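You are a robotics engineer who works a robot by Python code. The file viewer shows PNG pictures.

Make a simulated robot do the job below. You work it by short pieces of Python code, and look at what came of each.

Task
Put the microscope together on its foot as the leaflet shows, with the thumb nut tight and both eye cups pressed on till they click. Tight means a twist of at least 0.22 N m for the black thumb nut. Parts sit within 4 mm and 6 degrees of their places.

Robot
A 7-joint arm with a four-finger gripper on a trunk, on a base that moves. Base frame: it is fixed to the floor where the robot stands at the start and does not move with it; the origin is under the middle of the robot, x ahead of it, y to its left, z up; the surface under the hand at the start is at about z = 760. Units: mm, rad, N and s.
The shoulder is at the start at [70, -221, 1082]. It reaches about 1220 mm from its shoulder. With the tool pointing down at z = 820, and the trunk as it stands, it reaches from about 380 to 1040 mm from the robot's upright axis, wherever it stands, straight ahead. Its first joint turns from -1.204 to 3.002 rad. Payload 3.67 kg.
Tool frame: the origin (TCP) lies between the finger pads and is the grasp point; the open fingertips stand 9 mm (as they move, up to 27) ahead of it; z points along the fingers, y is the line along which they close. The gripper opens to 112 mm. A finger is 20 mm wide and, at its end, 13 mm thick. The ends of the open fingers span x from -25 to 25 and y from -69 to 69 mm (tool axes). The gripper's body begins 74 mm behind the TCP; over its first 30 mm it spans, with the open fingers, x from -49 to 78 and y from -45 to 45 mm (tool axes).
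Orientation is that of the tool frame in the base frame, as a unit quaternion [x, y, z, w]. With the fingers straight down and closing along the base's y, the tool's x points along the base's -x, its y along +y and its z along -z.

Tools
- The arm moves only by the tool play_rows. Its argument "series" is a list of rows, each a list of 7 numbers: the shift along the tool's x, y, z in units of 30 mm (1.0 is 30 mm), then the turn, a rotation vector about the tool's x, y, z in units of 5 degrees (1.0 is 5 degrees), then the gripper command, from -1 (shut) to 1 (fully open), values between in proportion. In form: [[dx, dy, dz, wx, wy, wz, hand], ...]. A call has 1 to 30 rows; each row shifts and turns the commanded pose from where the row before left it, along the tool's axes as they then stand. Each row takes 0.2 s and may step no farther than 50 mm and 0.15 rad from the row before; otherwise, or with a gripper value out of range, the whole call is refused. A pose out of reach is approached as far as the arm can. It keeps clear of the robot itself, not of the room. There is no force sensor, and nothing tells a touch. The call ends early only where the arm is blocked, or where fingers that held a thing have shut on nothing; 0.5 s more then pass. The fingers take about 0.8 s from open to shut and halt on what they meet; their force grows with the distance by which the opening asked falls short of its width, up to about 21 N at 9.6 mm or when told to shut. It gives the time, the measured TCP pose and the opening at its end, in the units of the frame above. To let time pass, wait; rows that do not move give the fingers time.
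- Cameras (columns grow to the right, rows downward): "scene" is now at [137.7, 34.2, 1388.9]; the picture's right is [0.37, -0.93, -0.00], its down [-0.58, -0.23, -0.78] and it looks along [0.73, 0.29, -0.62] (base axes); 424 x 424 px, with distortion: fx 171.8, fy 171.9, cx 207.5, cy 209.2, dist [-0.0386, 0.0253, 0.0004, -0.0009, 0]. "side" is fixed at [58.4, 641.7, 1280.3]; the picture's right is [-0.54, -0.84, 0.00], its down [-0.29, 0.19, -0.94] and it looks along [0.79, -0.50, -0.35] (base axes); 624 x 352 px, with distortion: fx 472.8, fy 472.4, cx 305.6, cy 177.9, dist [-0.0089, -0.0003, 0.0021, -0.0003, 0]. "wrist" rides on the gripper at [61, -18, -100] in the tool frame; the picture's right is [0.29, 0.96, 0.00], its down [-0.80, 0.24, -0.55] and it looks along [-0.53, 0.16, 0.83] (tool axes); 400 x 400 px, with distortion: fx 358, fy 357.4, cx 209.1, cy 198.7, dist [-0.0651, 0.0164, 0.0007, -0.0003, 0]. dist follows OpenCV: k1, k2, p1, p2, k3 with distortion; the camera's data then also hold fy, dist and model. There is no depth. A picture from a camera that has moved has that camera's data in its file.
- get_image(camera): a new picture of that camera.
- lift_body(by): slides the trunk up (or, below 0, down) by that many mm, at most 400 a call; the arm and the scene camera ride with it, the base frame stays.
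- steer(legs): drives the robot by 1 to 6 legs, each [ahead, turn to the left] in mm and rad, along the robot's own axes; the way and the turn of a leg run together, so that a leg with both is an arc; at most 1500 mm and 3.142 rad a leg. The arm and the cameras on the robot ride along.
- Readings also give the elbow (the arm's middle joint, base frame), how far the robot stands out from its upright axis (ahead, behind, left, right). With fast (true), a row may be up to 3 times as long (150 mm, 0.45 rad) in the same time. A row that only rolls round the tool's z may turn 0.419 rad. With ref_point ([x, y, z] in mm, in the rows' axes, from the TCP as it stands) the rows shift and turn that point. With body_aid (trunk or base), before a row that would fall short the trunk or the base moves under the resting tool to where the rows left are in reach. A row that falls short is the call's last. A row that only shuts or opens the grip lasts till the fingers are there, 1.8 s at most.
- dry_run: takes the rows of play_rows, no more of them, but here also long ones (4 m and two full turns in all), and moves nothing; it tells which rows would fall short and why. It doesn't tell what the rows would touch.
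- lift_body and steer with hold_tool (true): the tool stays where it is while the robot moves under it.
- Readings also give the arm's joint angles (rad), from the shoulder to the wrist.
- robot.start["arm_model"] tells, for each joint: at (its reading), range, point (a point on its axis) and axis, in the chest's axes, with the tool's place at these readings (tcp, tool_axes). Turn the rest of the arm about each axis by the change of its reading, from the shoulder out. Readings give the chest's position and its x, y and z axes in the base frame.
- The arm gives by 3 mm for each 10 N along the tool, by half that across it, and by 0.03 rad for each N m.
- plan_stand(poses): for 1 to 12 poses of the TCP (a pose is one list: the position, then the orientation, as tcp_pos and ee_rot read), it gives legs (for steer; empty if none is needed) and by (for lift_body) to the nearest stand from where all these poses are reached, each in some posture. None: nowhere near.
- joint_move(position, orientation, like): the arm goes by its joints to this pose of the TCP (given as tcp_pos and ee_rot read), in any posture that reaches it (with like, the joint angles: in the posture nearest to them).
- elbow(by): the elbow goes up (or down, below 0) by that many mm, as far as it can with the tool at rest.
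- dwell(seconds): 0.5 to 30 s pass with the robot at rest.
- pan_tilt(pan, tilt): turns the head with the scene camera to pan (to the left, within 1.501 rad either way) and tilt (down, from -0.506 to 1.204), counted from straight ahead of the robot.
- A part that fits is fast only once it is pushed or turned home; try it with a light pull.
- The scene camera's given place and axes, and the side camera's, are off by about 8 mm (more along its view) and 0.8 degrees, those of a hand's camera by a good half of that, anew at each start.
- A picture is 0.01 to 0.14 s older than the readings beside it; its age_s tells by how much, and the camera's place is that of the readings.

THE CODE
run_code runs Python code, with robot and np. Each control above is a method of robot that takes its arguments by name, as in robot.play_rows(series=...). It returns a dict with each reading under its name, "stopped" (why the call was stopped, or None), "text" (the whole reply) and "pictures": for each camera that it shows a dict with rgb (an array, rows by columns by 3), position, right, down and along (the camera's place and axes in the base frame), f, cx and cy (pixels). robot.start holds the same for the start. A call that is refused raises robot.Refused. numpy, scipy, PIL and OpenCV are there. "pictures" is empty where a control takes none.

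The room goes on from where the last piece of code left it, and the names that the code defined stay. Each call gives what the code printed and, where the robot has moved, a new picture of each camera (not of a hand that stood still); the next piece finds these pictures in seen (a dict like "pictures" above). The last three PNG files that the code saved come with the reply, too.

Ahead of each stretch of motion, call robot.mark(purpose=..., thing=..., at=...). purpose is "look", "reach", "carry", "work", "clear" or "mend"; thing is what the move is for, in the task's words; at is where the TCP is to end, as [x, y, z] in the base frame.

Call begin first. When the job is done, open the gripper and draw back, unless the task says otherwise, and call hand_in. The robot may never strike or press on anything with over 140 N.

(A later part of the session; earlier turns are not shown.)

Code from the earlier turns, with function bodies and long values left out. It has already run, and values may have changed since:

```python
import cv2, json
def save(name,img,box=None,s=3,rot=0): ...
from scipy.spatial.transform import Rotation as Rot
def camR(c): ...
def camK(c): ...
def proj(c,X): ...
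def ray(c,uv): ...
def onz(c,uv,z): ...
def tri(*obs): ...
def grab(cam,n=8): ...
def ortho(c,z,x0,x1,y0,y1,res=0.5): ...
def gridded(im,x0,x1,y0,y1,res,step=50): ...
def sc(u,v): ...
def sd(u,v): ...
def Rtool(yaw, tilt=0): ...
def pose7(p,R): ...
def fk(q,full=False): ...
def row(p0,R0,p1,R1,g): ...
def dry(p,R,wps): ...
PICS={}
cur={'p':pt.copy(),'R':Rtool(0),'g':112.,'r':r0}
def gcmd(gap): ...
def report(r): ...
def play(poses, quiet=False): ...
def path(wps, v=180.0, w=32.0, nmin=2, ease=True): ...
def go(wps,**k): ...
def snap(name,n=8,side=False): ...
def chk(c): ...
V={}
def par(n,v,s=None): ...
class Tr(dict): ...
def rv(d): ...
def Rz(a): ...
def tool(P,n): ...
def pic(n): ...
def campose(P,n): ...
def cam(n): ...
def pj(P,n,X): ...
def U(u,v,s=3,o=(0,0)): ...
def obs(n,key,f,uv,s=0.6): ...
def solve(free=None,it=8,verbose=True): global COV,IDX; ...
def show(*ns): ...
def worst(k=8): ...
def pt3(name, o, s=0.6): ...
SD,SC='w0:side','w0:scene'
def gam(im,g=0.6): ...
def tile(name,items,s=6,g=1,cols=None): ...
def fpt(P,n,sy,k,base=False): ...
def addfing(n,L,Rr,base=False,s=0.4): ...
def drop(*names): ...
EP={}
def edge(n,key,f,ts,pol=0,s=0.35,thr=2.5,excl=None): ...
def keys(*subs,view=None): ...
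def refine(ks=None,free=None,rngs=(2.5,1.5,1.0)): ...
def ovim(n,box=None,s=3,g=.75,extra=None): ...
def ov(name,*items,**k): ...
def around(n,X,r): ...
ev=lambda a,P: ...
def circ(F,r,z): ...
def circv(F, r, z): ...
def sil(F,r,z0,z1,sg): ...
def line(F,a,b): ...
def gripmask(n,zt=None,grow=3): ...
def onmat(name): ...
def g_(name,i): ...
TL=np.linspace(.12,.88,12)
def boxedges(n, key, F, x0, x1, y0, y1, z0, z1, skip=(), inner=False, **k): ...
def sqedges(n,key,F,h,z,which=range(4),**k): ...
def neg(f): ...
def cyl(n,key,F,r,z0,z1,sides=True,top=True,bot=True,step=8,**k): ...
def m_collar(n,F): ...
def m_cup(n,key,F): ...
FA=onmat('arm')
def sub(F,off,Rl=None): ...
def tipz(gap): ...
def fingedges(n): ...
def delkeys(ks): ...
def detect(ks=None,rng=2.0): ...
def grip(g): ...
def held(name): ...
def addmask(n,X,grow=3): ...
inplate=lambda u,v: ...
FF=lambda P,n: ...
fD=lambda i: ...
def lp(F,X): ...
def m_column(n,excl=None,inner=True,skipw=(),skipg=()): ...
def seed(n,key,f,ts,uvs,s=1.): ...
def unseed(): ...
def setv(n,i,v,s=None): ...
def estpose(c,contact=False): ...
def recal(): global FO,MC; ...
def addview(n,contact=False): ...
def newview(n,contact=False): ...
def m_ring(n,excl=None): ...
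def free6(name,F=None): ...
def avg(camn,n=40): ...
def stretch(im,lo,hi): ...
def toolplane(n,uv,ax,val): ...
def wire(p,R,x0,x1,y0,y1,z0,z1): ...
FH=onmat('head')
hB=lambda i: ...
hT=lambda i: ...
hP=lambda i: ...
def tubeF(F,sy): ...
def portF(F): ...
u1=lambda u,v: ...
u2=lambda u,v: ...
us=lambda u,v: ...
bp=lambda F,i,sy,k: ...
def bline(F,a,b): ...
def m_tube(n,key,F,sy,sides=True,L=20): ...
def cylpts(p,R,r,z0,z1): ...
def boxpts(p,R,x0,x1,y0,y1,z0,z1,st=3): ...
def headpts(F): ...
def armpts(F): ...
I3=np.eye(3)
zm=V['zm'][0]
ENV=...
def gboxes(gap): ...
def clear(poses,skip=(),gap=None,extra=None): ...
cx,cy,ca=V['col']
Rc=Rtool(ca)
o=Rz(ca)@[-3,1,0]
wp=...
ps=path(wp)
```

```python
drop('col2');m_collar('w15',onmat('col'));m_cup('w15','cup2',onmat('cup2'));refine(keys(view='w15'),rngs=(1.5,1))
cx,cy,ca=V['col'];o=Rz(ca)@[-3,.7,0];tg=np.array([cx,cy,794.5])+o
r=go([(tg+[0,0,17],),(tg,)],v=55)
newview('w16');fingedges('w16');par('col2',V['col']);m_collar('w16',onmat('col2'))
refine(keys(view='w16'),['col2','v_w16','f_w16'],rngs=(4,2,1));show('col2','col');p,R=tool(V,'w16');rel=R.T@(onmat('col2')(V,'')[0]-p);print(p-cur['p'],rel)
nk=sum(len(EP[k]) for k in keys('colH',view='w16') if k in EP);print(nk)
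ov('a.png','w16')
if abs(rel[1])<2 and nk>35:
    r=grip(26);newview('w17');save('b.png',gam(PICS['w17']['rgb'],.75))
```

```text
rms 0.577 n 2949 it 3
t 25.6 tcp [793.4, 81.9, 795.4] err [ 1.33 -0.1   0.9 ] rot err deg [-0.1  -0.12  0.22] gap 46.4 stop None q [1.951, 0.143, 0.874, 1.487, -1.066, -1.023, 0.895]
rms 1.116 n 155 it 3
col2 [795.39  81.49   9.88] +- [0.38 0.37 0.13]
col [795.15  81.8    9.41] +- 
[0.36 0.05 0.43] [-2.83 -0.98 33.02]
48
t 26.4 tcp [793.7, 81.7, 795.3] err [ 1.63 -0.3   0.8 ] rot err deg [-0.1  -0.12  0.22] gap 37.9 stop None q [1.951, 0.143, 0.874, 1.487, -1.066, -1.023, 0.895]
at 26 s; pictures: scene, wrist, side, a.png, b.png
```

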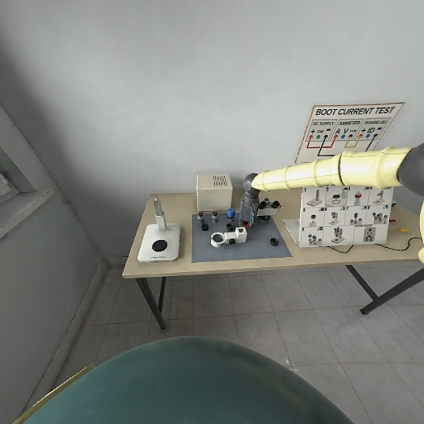

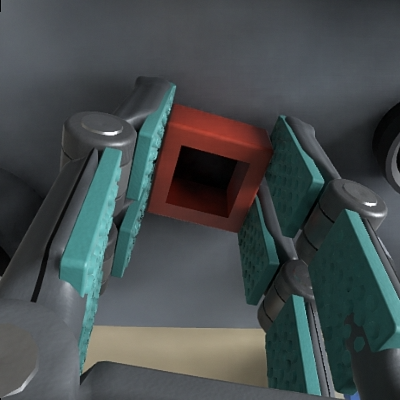

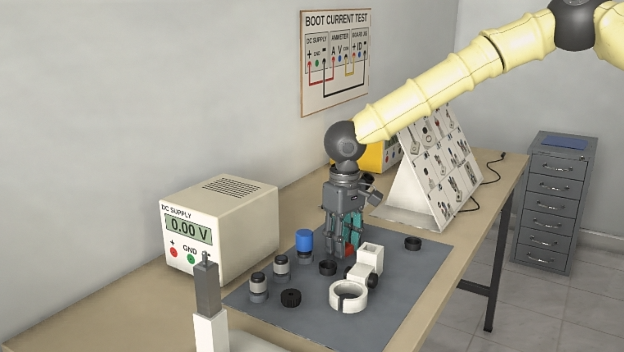

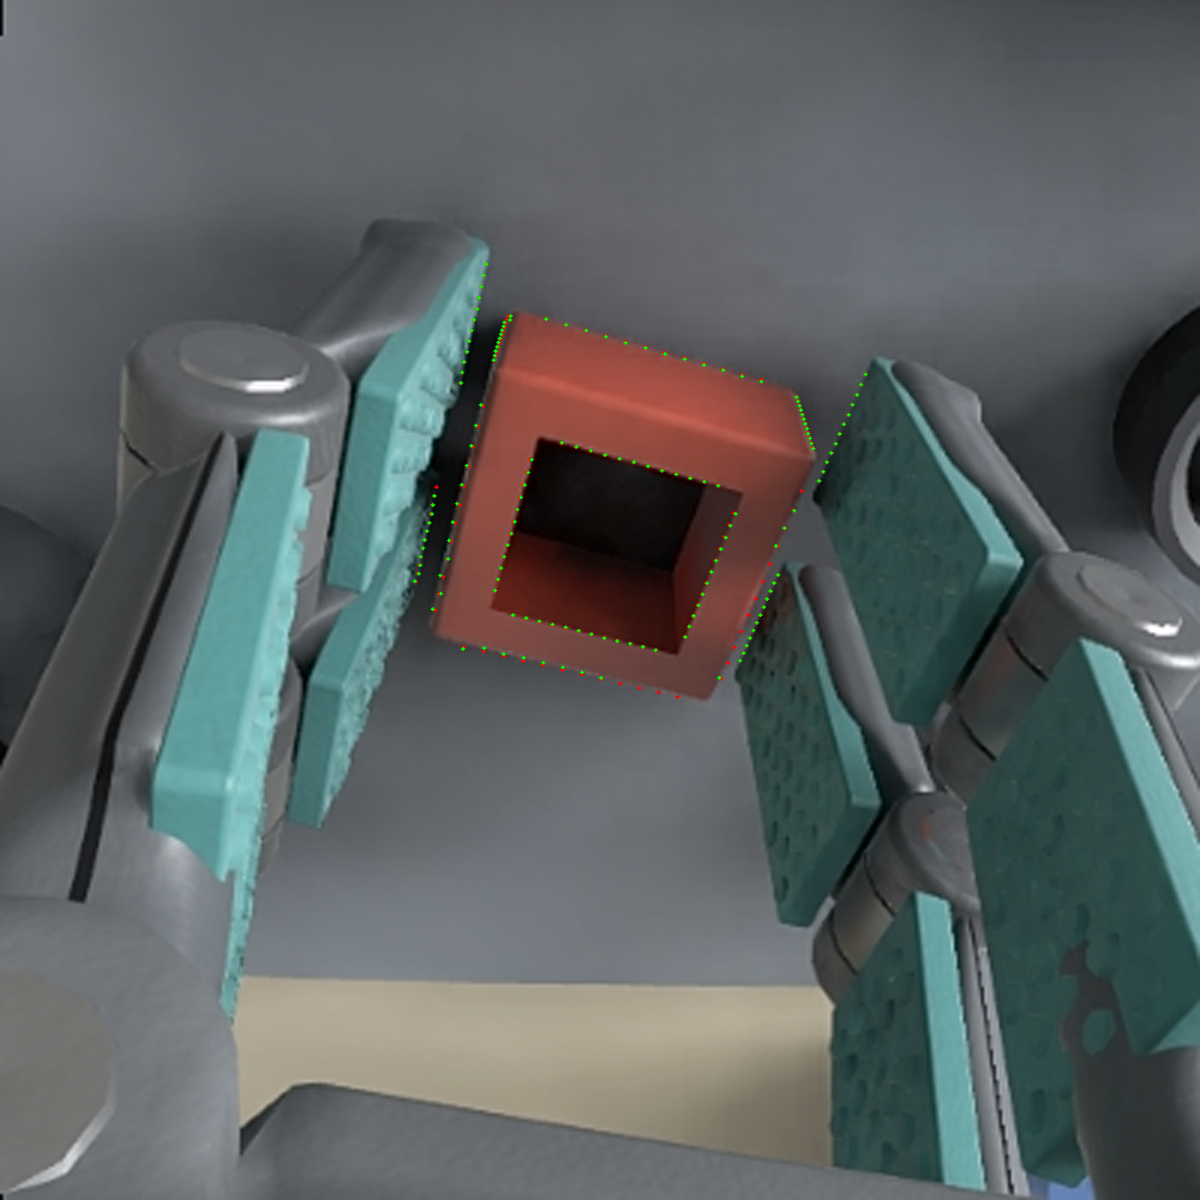

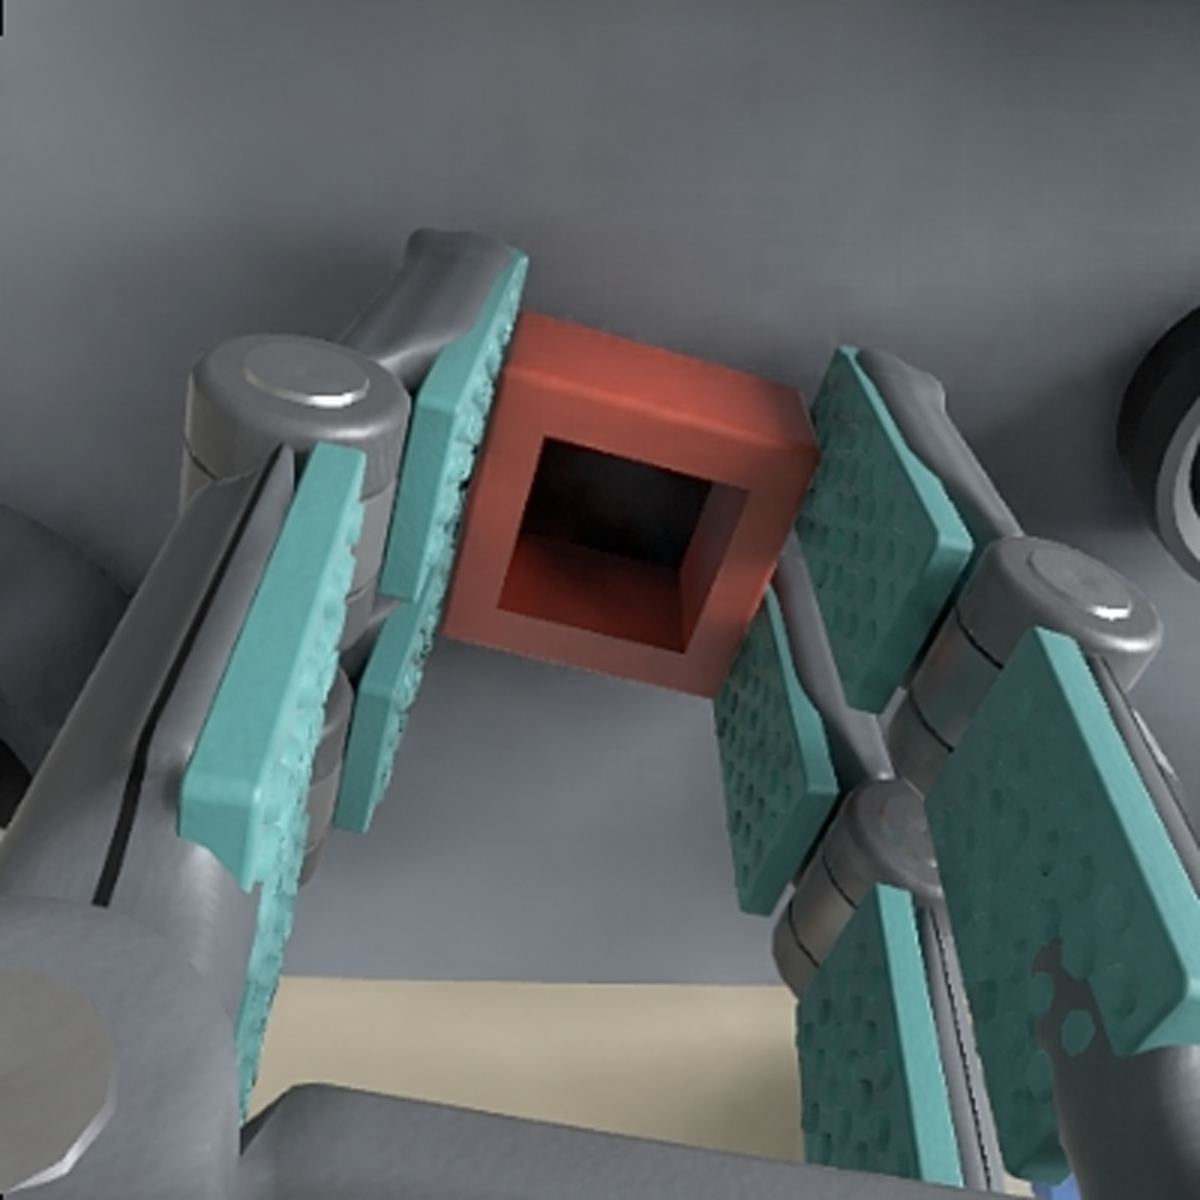

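```python
drop('col2')
u10=lambda u,v:U(u,v,10,(180,240))
def zon(n,uv,xy):
    c=cam(n);d=ray(c,uv)[0];t=(np.array(xy)-c['position'][:2])@d[:2]/(d[:2]@d[:2]);return c['position']+t*d
fp,fR=FF(V,'')
print('stud top',zon(SD,u10(243,118),fp[:2]),'stud base',zon(SD,u10(254,254),fp[:2]),'chamfer low',zon(SD,u10(261,318),(fp+fR@[-12,12,0])[:2]),'top',zon(SD,u10(260,288),(fp+fR@[-10,10,0])[:2]))
fa=V['foot'][2];Rf=Rtool(fa)
tg=np.array([*V['foot'][:2],0])-Rf@[-2.8,0,0]
wp=[([789,85,830],),([765,108,890],),([660,320,1008],Rtool(22)),(tg+[2,-10,1022],Rf),(tg+[0,0,1008],),(tg+[0,0,994],)]
ps=path(wp,v=170);print(len(ps),clear(ps,skip=('col',),gap=38))
robot.mark(purpose='carry',thing='red collar',at=[float(tg[0]),float(tg[1]),907])
ps=path(wp[:4]+[(tg+[0,0,1012],)],v=170)
r=play(ps)
newview('w18');save('a.png',gam(PICS['w18']['rgb'],.75));tile('b.png',[(PICS['w18']['side']['rgb'],(165,200,245,330))],9,.8)
```

```text
stud top [606.53 455.25 968.02] stud base [606.58 455.41 947.25] chamfer low [590.46 460.69 947.44] top [593.06 459.57 950.28]
17 {'head': (6.8, 0, 10), 'arm': (37.7, 2, 6), 'blue': (19.8, 0, 13), 'cup2': (24.9, 0, 11), 'column': (15.0, 16, 11)}
t 30.7 tcp [603.6, 453.4, 1015.1] err [-0.35 -0.52  3.1 ] rot err deg [-0.16  0.2  -0.32] gap 37.9 stop None q [2.065, -0.351, 1.314, 1.166, -0.965, -1.4, 0.962]
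at 31 s; pictures: scene, wrist, side, a.png, b.png
```

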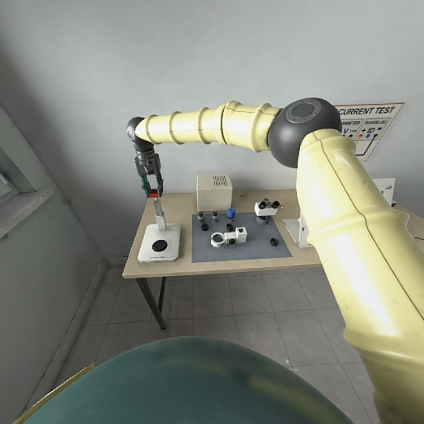

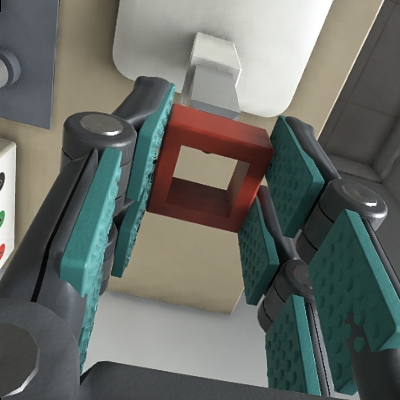

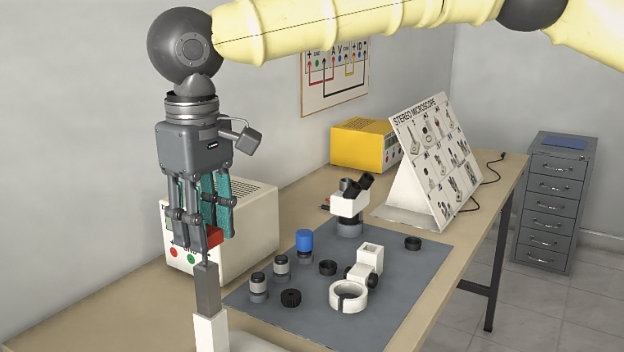

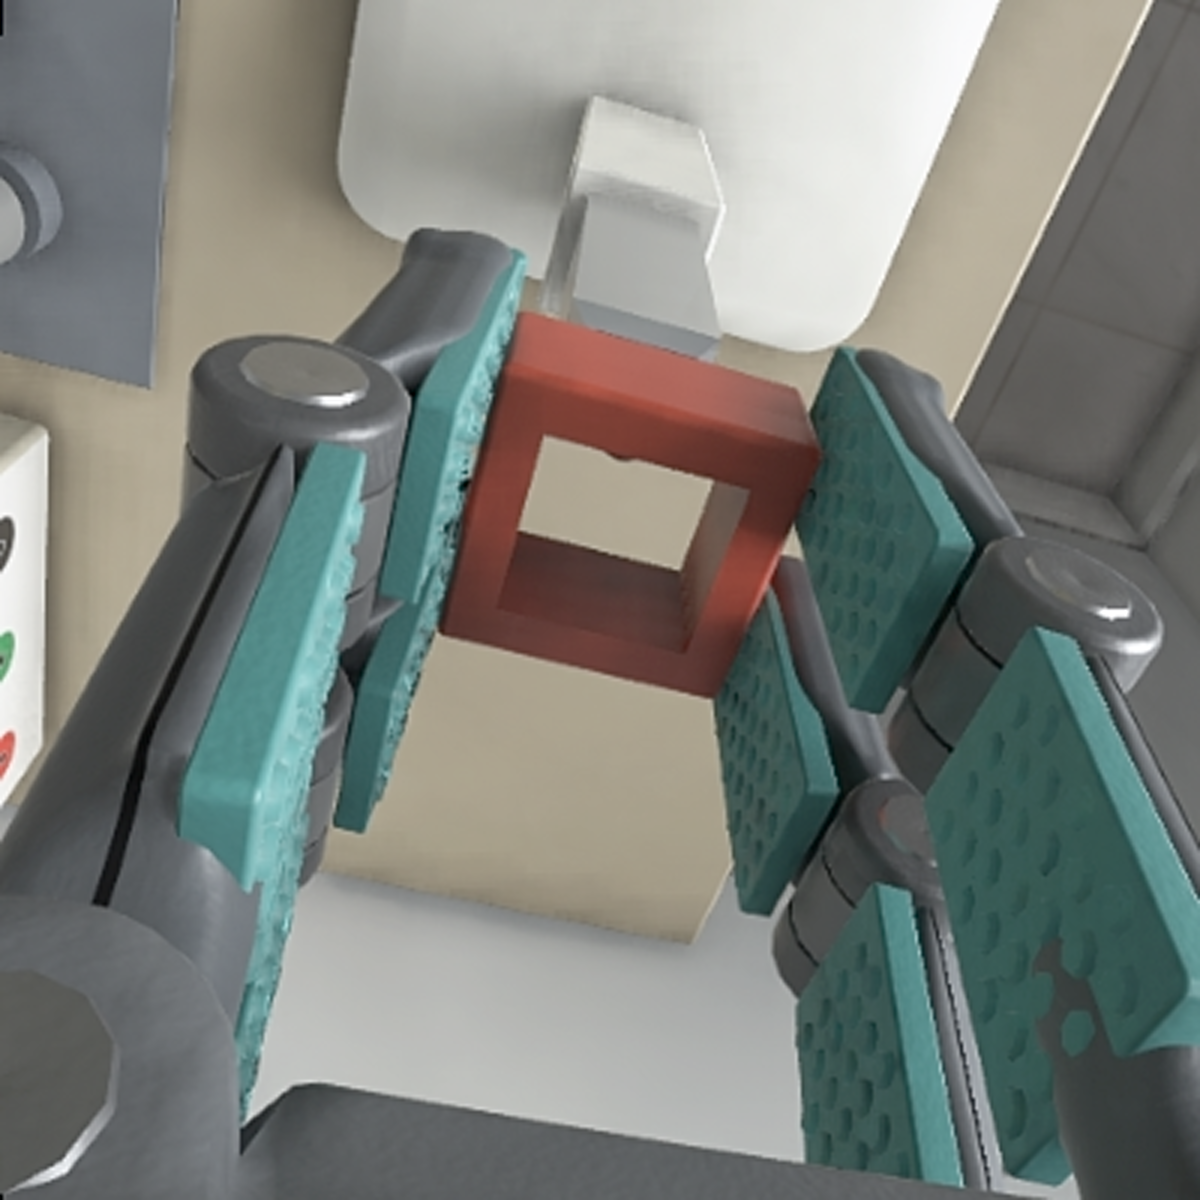

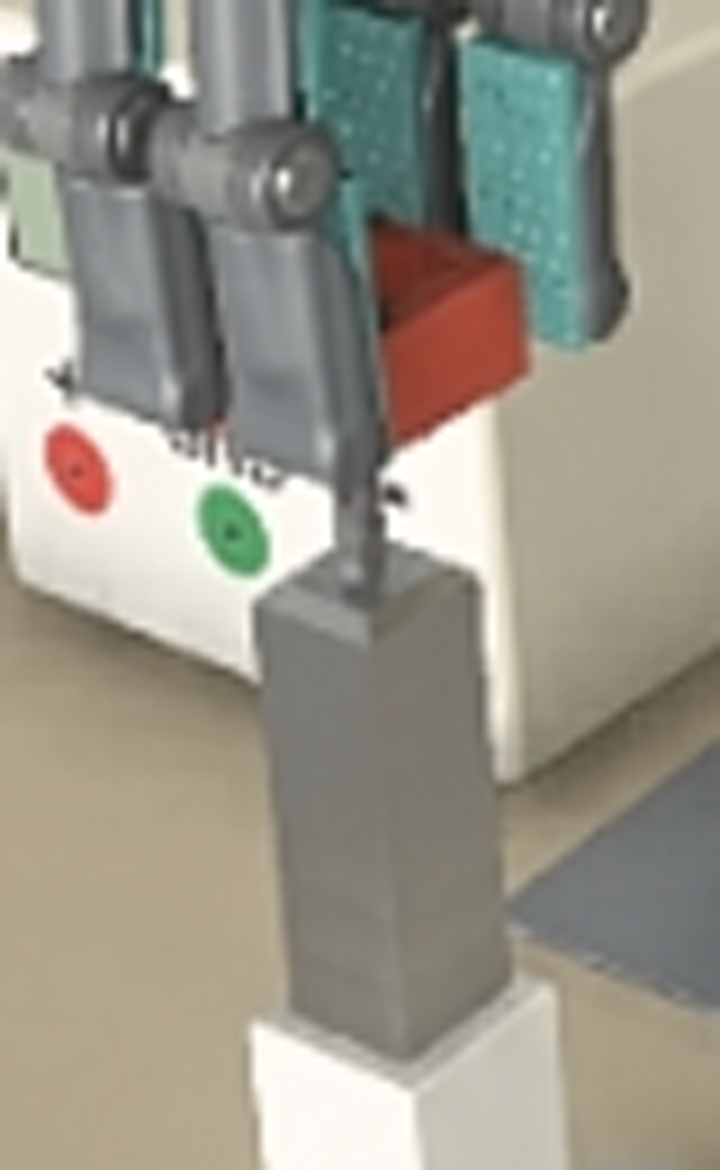

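```python
setv('footD',8,947.4,2);setv('footD',10,968,2)
par('hcol',[-2.8,0,33,0,0,0],[1,1,.7,.3,.3,.7]);Fh=held('hcol')
par('colD2',[19,20,12.2,12.3],.5)
def m_hcol(n):
    h=g_('colD2',0)
    if ':' not in n:
        boxedges(n,'hcol',Fh,neg(h),h,neg(h),h,0,g_('colD2',1),skip=('y',));sqedges(n,'hcolH',Fh,g_('colD2',2),g_('colD2',1),which=(0,2,3))
        edge(n,'hcolHb',line(Fh,lambda P:[P['colD2'][3],-9,0],lambda P:[P['colD2'][3],11,0]),TL)
        edge(n,'hcolHc',line(Fh,lambda P:[-1,P['colD2'][3],0],lambda P:[11,P['colD2'][3],0]),TL)
    else:
        edge(n,'hcolb',line(Fh,lambda P:[-h(P),-h(P),0],lambda P:[-h(P),10,0]),TL)
        edge(n,'hcolv',line(Fh,lambda P:[-h(P)+.3,-h(P)+.3,0],lambda P:[-h(P)+.3,-h(P)+.3,20]),TL)
def polyex(n,X,grow=3):
    m=np.zeros(pic(n)['rgb'].shape[:2],np.uint8);cv2.fillConvexPoly(m,cv2.convexHull(pj(V,n,X).round().astype(np.int32)),1);m=cv2.dilate(m,np.ones((2*grow+1,)*2,np.uint8))
    return lambda u,v:m[int(v+.5),int(u+.5)]>0
par('footE',[70,45,-18,16,-2],[10,10,3,3,1.5])  # half width, back x, white front x, white half y, edge drop
fE=lambda i:g_('footE',i)
print((onz(cam('w18'),[U(350,50),U(960,90),U(760,343),U(592,96),U(700,128)],777.2)-fp)@fR)
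def m_foot(n,ex=None,which='LRBW'):
    z=lambda P:P['footD'][0]+P['footE'][4];T=np.linspace(0,1,50)
    if 'L' in which: edge(n,'ftL',line(FF,lambda P:[-150,P['footE'][0],z(P)],lambda P:[20,P['footE'][0],z(P)]),T,excl=ex,thr=6)
    if 'R' in which: edge(n,'ftR',line(FF,lambda P:[-150,-P['footE'][0],z(P)],lambda P:[20,-P['footE'][0],z(P)]),T,excl=ex,thr=6)
    if 'W' in which: edge(n,'ftW',line(FF,lambda P:[P['footE'][2],-13,P['footD'][0]],lambda P:[P['footE'][2],13,P['footD'][0]]),TL,excl=ex)
def m_grey(n,ex=None,z0=None):
    h=fD(7);z0=z0 or fD(6)
    edge(n,'cgL',line(FF,lambda P:[-h(P),h(P),ev(z0,P)],lambda P:[-h(P),h(P),P['footD'][8]]),np.linspace(.1,.97,20),excl=ex)
    edge(n,'cgR',line(FF,lambda P:[-h(P),-h(P),ev(z0,P)],lambda P:[-h(P),-h(P),P['footD'][8]]),np.linspace(.3,.97,20),excl=ex,thr=2)
    edge(n,'cgT',line(FF,lambda P:[-h(P),-h(P),P['footD'][8]],lambda P:[-h(P),h(P),P['footD'][8]]),TL,excl=ex,thr=2)
    edge(n,'cgB',line(FF,lambda P:[-h(P),-h(P),ev(z0,P)],lambda P:[-h(P),h(P),ev(z0,P)]),TL,excl=ex,thr=2,s=.6)
colex=lambda n:polyex(n,wire(*Fh(V,n),-19,19,-19,19,0,20))
m_hcol('w18');m_hcol('w18:side');m_grey('w18',colex('w18'))
refine(keys(view='w18')+keys(view='w18:side'),rngs=(3,2,1));show('hcol','colD2','foot','footD','v_w18','side');worst()
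def relto(Fa,Fb,n):
    p,R=Fa(V,n);q,Q=Fb(V,n);return Q.T@(p-q),Rot.from_matrix(Q.T@R).as_rotvec(degrees=True)
print(relto(Fh,FF,'w18'),tool(V,'w18')[0]-cur['p'])
ov('a.png',('w18',(130,10,290,250),5),('w18:side',(175,215,235,325),10))
```

```text
[[ -8.98 -85.29 777.2 ]
 [-47.64  84.52 777.2 ]
 [ 40.62  55.13 777.2 ]
 [-15.81 -16.21 777.2 ]
 [-16.19  16.25 777.2 ]]
rms 0.573 n 3163 it 3
hcol [-2.31 -0.36 33.46  0.38  0.1   0.27] +- [0.3  0.12 0.52 0.18 0.24 0.16]
colD2 [18.18 20.32 12.16 12.51] +- [0.14 0.29 0.08 0.11]
foot [606.63 455.28  25.31] +- [0.32 0.28 0.12]
footD [777.42 104.81  28.49  33.66   2.83  16.   873.73  11.99 947.99   4.   968.  ] +- [0.89 0.36 0.15 0.16 0.31 3.   0.51 0.04 0.61 2.   2.  ]
v_w18 [ 0.02 -0.1  -0.2   0.05  0.02 -0.01] +- [0.26 0.23 0.33 0.05 0.05 0.06]
side [ 5.65 -3.05  0.58  0.29 -0.03 -0.07] +- [1.11 0.75 1.18 0.05 0.06 0.06]
[(2.5, ('w15', 'coly0z1')), (2.4, ('w15', 'colx0y0')), (2.1, ('w3', ('f', -1, 2, True))), (2.1, ('w3', ('f', 1, 0, True))), (1.8, ('w1', ('f', 1, 2, False))), (1.8, ('w2', 'hdbt')), (1.8, ('w15', 'colx1z1')), (1.7, ('w6', 'army1z1'))]
(array([ -0.94,  -0.81, 980.72]), array([-0.46,  0.35, -0.58])) [ 0.04 -0.32  2.19]
at 31 s; pictures: a.png
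```

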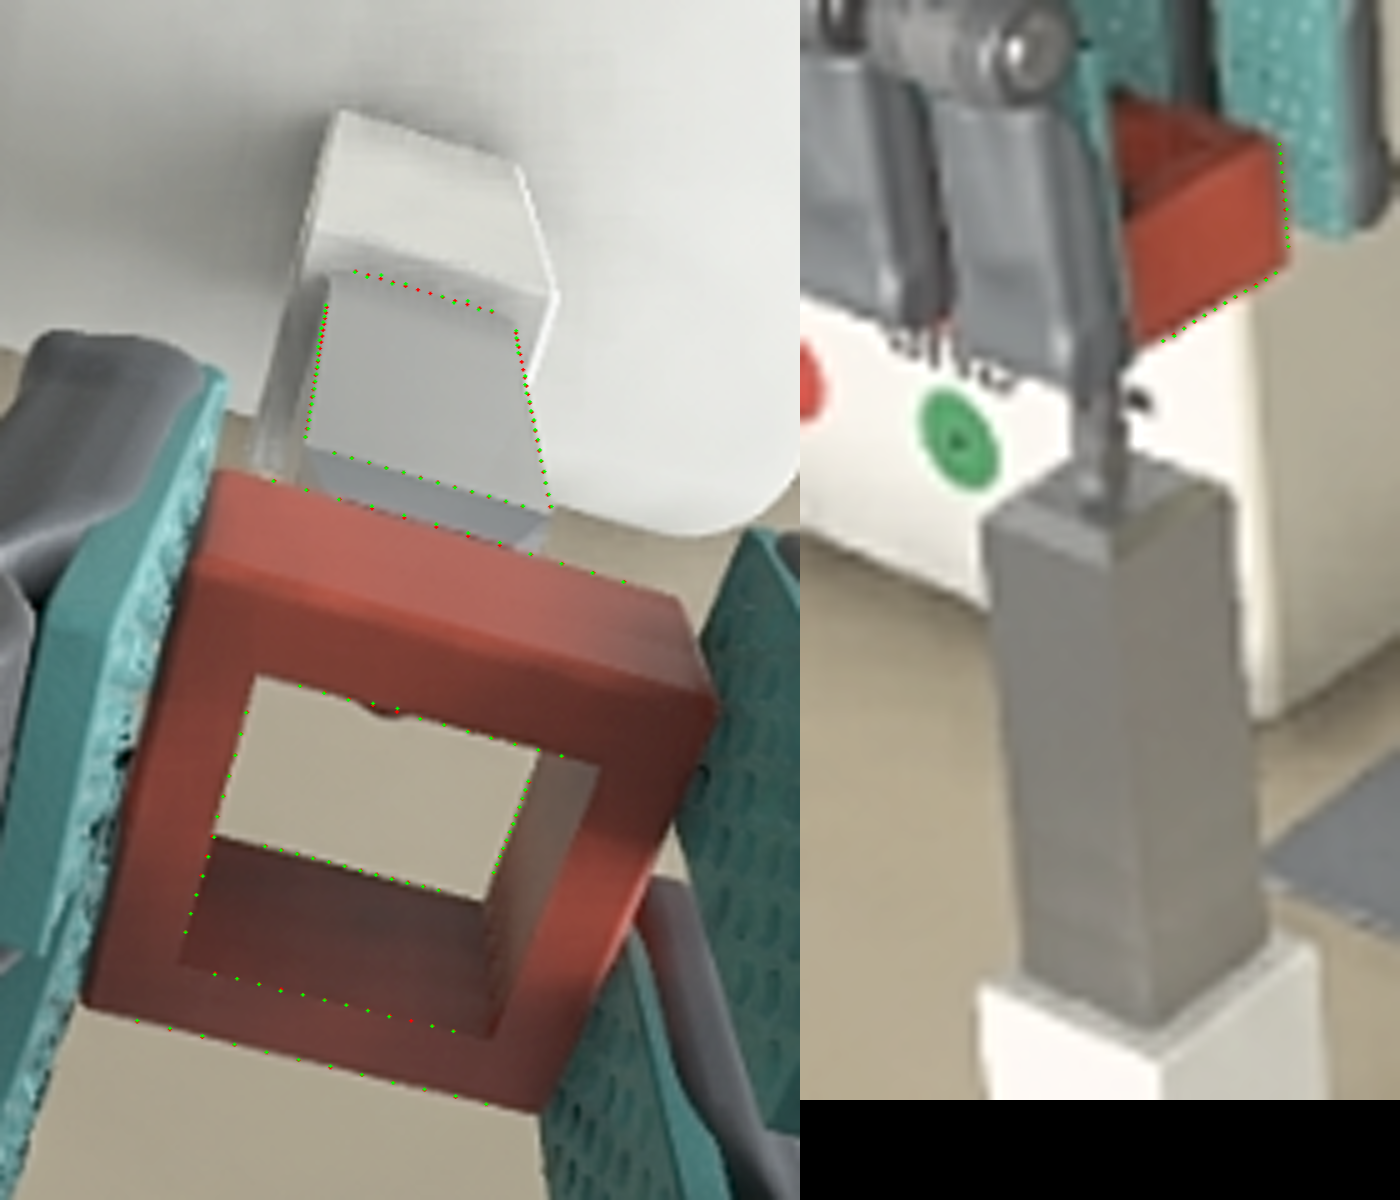

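```python
delkeys([k for k in keys('colx','coly') if k[0] in ('w15','w6','w7')]);solve()
def aim(Fa,Fb,n,pos,kr=1.,kp=1.,rot=None):
    # commanded pose that brings held frame Fa to pos (and parallel) in frame Fb
    p,R=Fa(V,n);q,Q=Fb(V,n);tp,tR=tool(V,n);c=PICS[n]
    dR=Rot.from_rotvec(kr*Rot.from_matrix((Q if rot is None else Q@rot)@R.T).as_rotvec()).as_matrix()
    newt=q+Q@np.array(pos,float)-dR@(p-tp)
    return newt-kp*(tp-c['cp']),dR@c['cR']
p1,R1=aim(Fh,FF,'w18',[0,0,955.5],kr=.6,kp=.5);print(p1)
r=go([(p1+[0,0,14],R1),(p1,)],v=45)
newview('w19');m_hcol('w19');m_hcol('w19:side');m_grey('w19',colex('w19'))
refine(keys(view='w19')+keys(view='w19:side'),rngs=(3,2,1));show('hcol','foot','v_w19')
print(relto(Fh,FF,'w19'),tool(V,'w19')[0]-cur['p'])
ov('a.png',('w19',(130,10,290,250),5),('w19:side',(175,215,235,325),10))
```

```text
rms 0.513 n 3024 it 3
[604.43 454.68 987.87]
t 31.9 tcp [605.0, 455.1, 988.6] err [0.57 0.42 0.73] rot err deg [ 0.05 -0.08  0.02] gap 37.9 stop None q [2.039, -0.349, 1.299, 1.189, -0.99, -1.36, 0.969]
rms 0.511 n 3171 it 2
hcol [-2.17 -0.44 33.3   0.44  0.04  0.26] +- [0.28 0.11 0.5  0.15 0.23 0.12]
foot [606.8  455.34  25.32] +- [0.28 0.25 0.12]
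v_w19 [-0.23  0.07  0.18  0.04  0.01 -0.01] +- [0.22 0.19 0.27 0.05 0.05 0.06]
(array([ -0.16,   0.33, 955.41]), array([-0.11, -0.21, -0.05])) [-0.12  0.11  0.84]
at 32 s; pictures: scene, wrist, side, a.png
```

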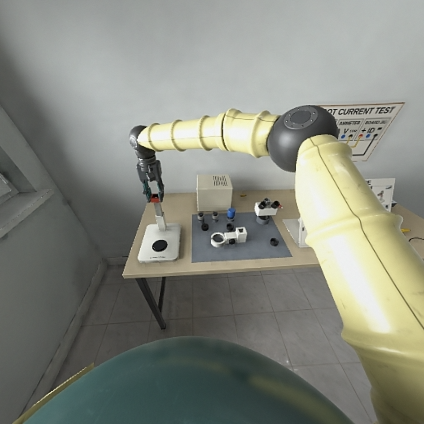

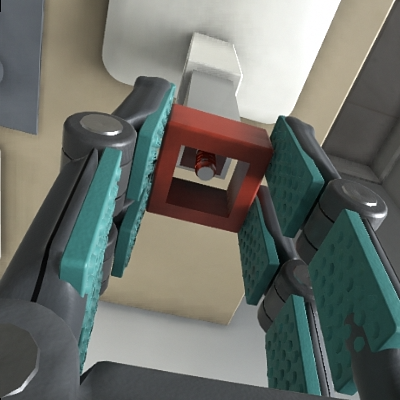

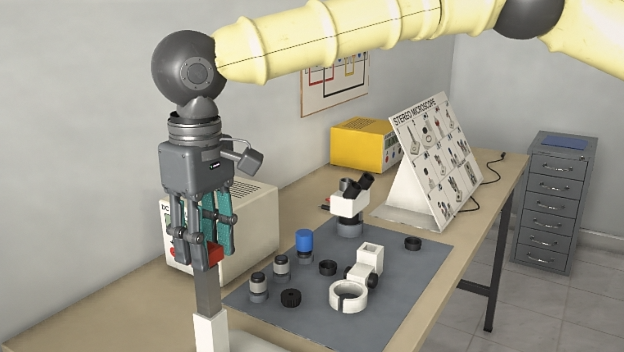

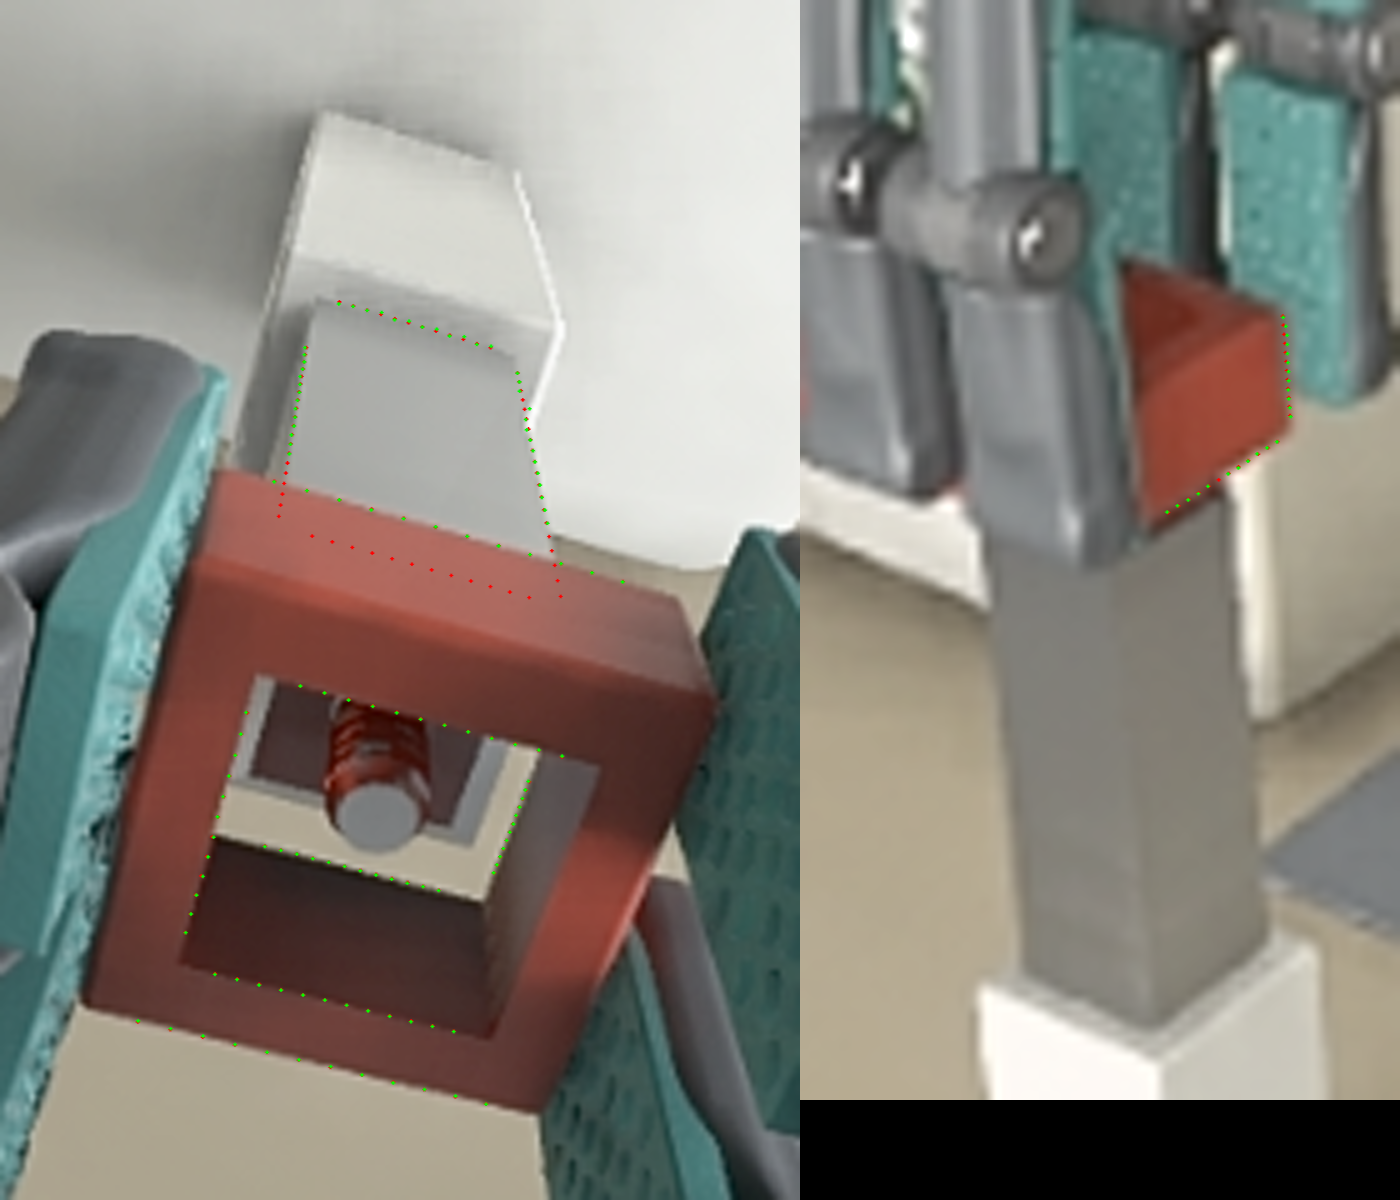

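```python
par('studD',[3.,9.,951.],[1,1,2])
edge('w19','stud',circv(FF,g_('studD',0),fD(10)),np.arange(0,360,15))
edge('w19','ctopL',line(FF,lambda P:[2,P['footD'][7],P['footD'][8]],lambda P:[12,P['footD'][7],P['footD'][8]]),TL)
for sy in (-1,1): edge('w19','ctop%d'%sy,line(FF,lambda P,sy=sy:[1,sy*P['studD'][1],P['studD'][2]],lambda P,sy=sy:[9,sy*P['studD'][1],P['studD'][2]]),TL)
refine(keys('stud','ctop'),rngs=(2,1));show('studD','footD');print(relto(Fh,FF,'w19'))
robot.mark(purpose='carry',thing='red collar',at=[604.5,454.5,907])
r=go([(cur['p']+[.15,-.1,-24],)],v=28)
newview('w20',True)
par('hcol2',V['hcol'],[1,1,1,1,1,1]);Fh=held('hcol2');m_hcol('w20');delkeys(keys('hcolHb','hcolHc',view='w20'));m_hcol('w20:side');m_grey('w20',colex('w20'));edge('w20','stud',circv(FF,g_('studD',0),fD(10)),np.arange(0,360,15))
refine(keys(view='w20')+keys(view='w20:side'),['hcol2','v_w20'],rngs=(3,2,1));show('hcol2');print(relto(Fh,FF,'w20'),tool(V,'w20')[0]-cur['p'])
ov('a.png',('w20',(130,10,290,250),5),('w20:side',(175,215,235,325),10))
```

```text
rms 0.509 n 3231 it 1
studD [  3.03   8.97 950.72] +- [0.04 0.05 0.59]
footD [777.35 105.    28.49  33.66   2.84  16.   873.51  12.02 947.72   4.   968.54] +- [0.86 0.34 0.14 0.15 0.31 3.   0.47 0.03 0.51 2.   0.49]
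(array([ -0.15,   0.32, 955.4 ]), array([-0.1 , -0.21, -0.04]))
t 33.3 tcp [604.5, 453.1, 965.2] err [-0.08 -1.48  1.33] rot err deg [ 0.08 -0.19  0.02] gap 37.9 stop None q [2.014, -0.353, 1.283, 1.201, -1.012, -1.337, 0.983]
rms 0.554 n 124 it 1
hcol2 [-2.11 -0.39 33.37  0.38  0.73  0.19] +- [0.08 0.17 0.13 0.45 0.15 0.24]
(array([ -0.6 ,  -0.06, 932.07]), array([-0.15,  0.39, -0.  ])) [-0.5  -0.32  1.56]
at 33 s; pictures: scene, wrist, side, a.png
```

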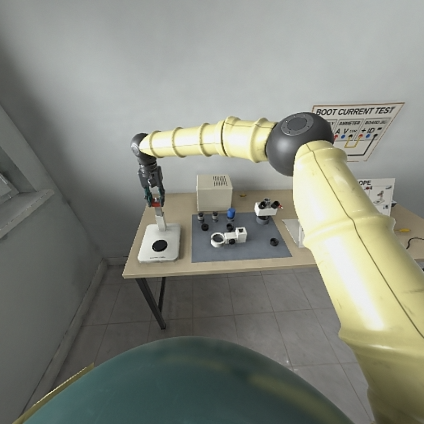

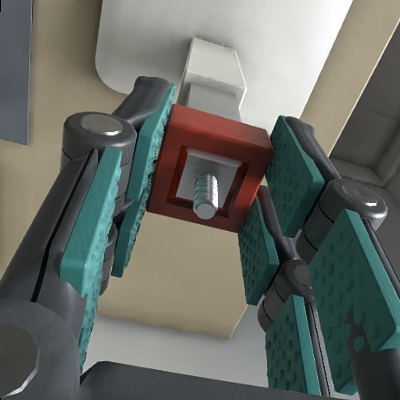

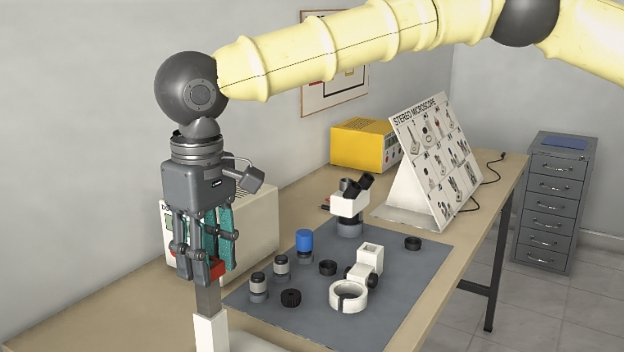

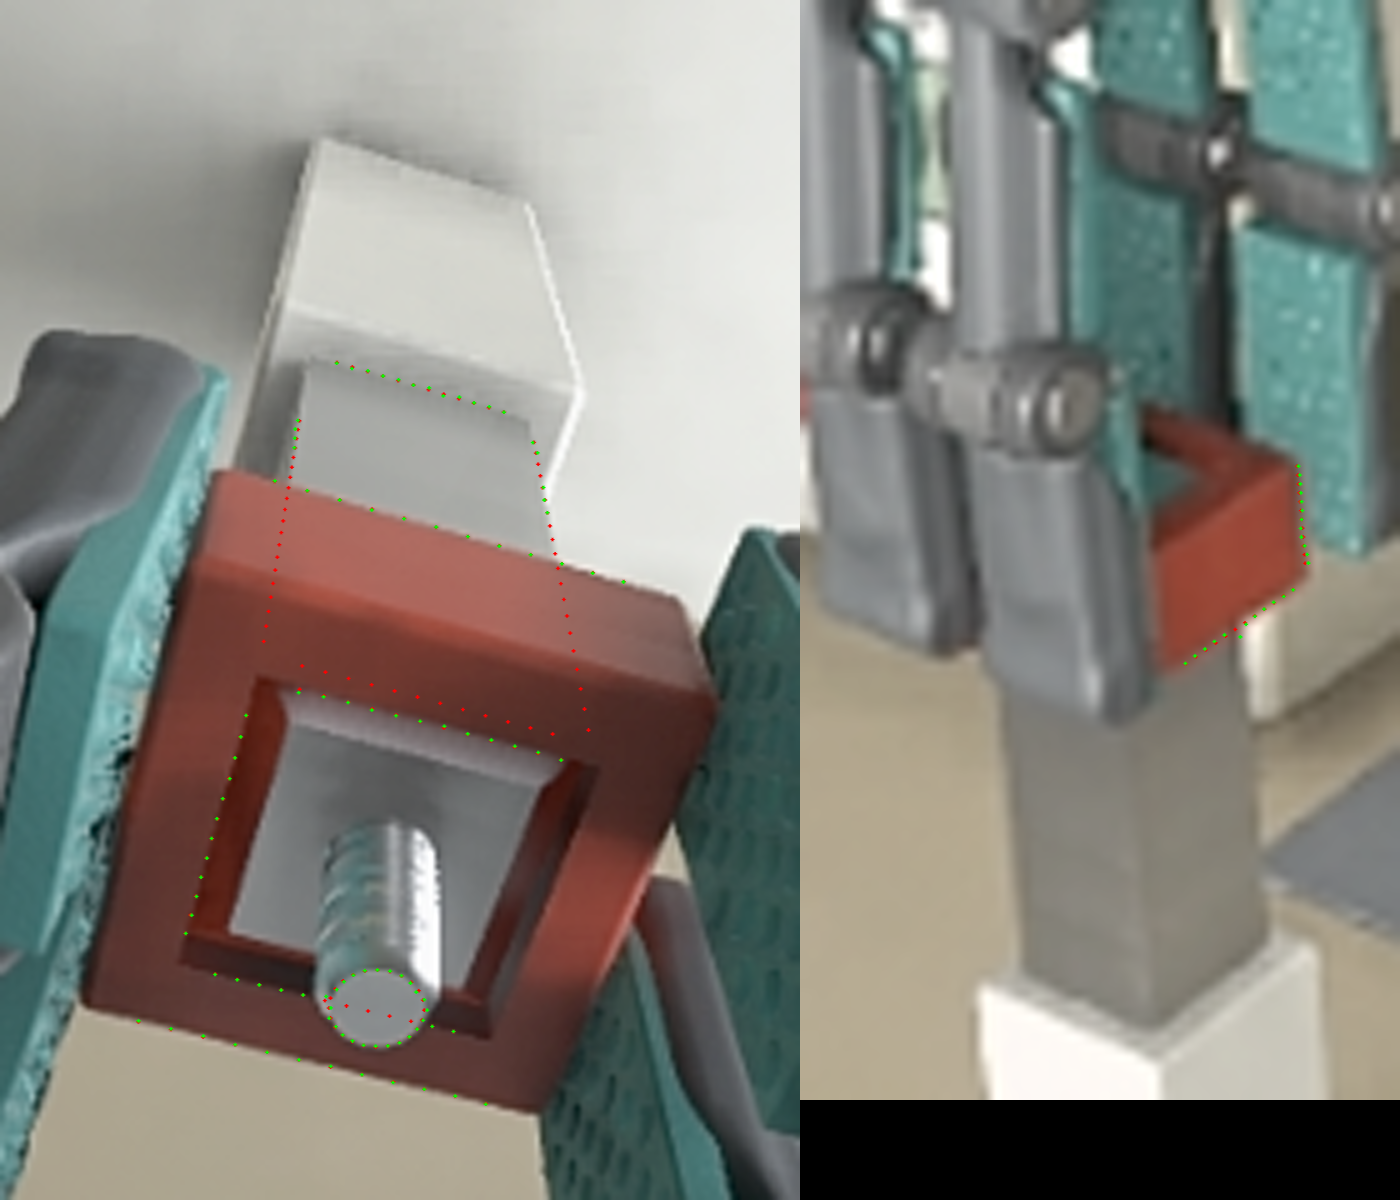

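```python
drop('hcol2');Fh=held('hcol')
r=go([([cur['p'][0]+.3,cur['p'][1]+.2,912],),([cur['p'][0]+.3,cur['p'][1]+.2,905.6],)],v=45)
newview('w21',True);print(relto(Fh,FF,'w21'),tool(V,'w21')[0]-cur['p'])
ov('a.png',('w21',None,3),('w21:side',(175,240,245,352),10))
```

```text
t 35.1 tcp [606.0, 455.0, 908.6] err [1.12 0.22 3.  ] rot err deg [ 0.19 -0.16  0.02] gap 37.9 stop None q [1.963, -0.367, 1.227, 1.222, -1.038, -1.269, 0.995]
(array([  0.25,   0.41, 874.05]), array([-0.15, -0.21,  0.03])) [-0.25  0.27  1.75]
at 35 s; pictures: scene, wrist, side, a.png
```

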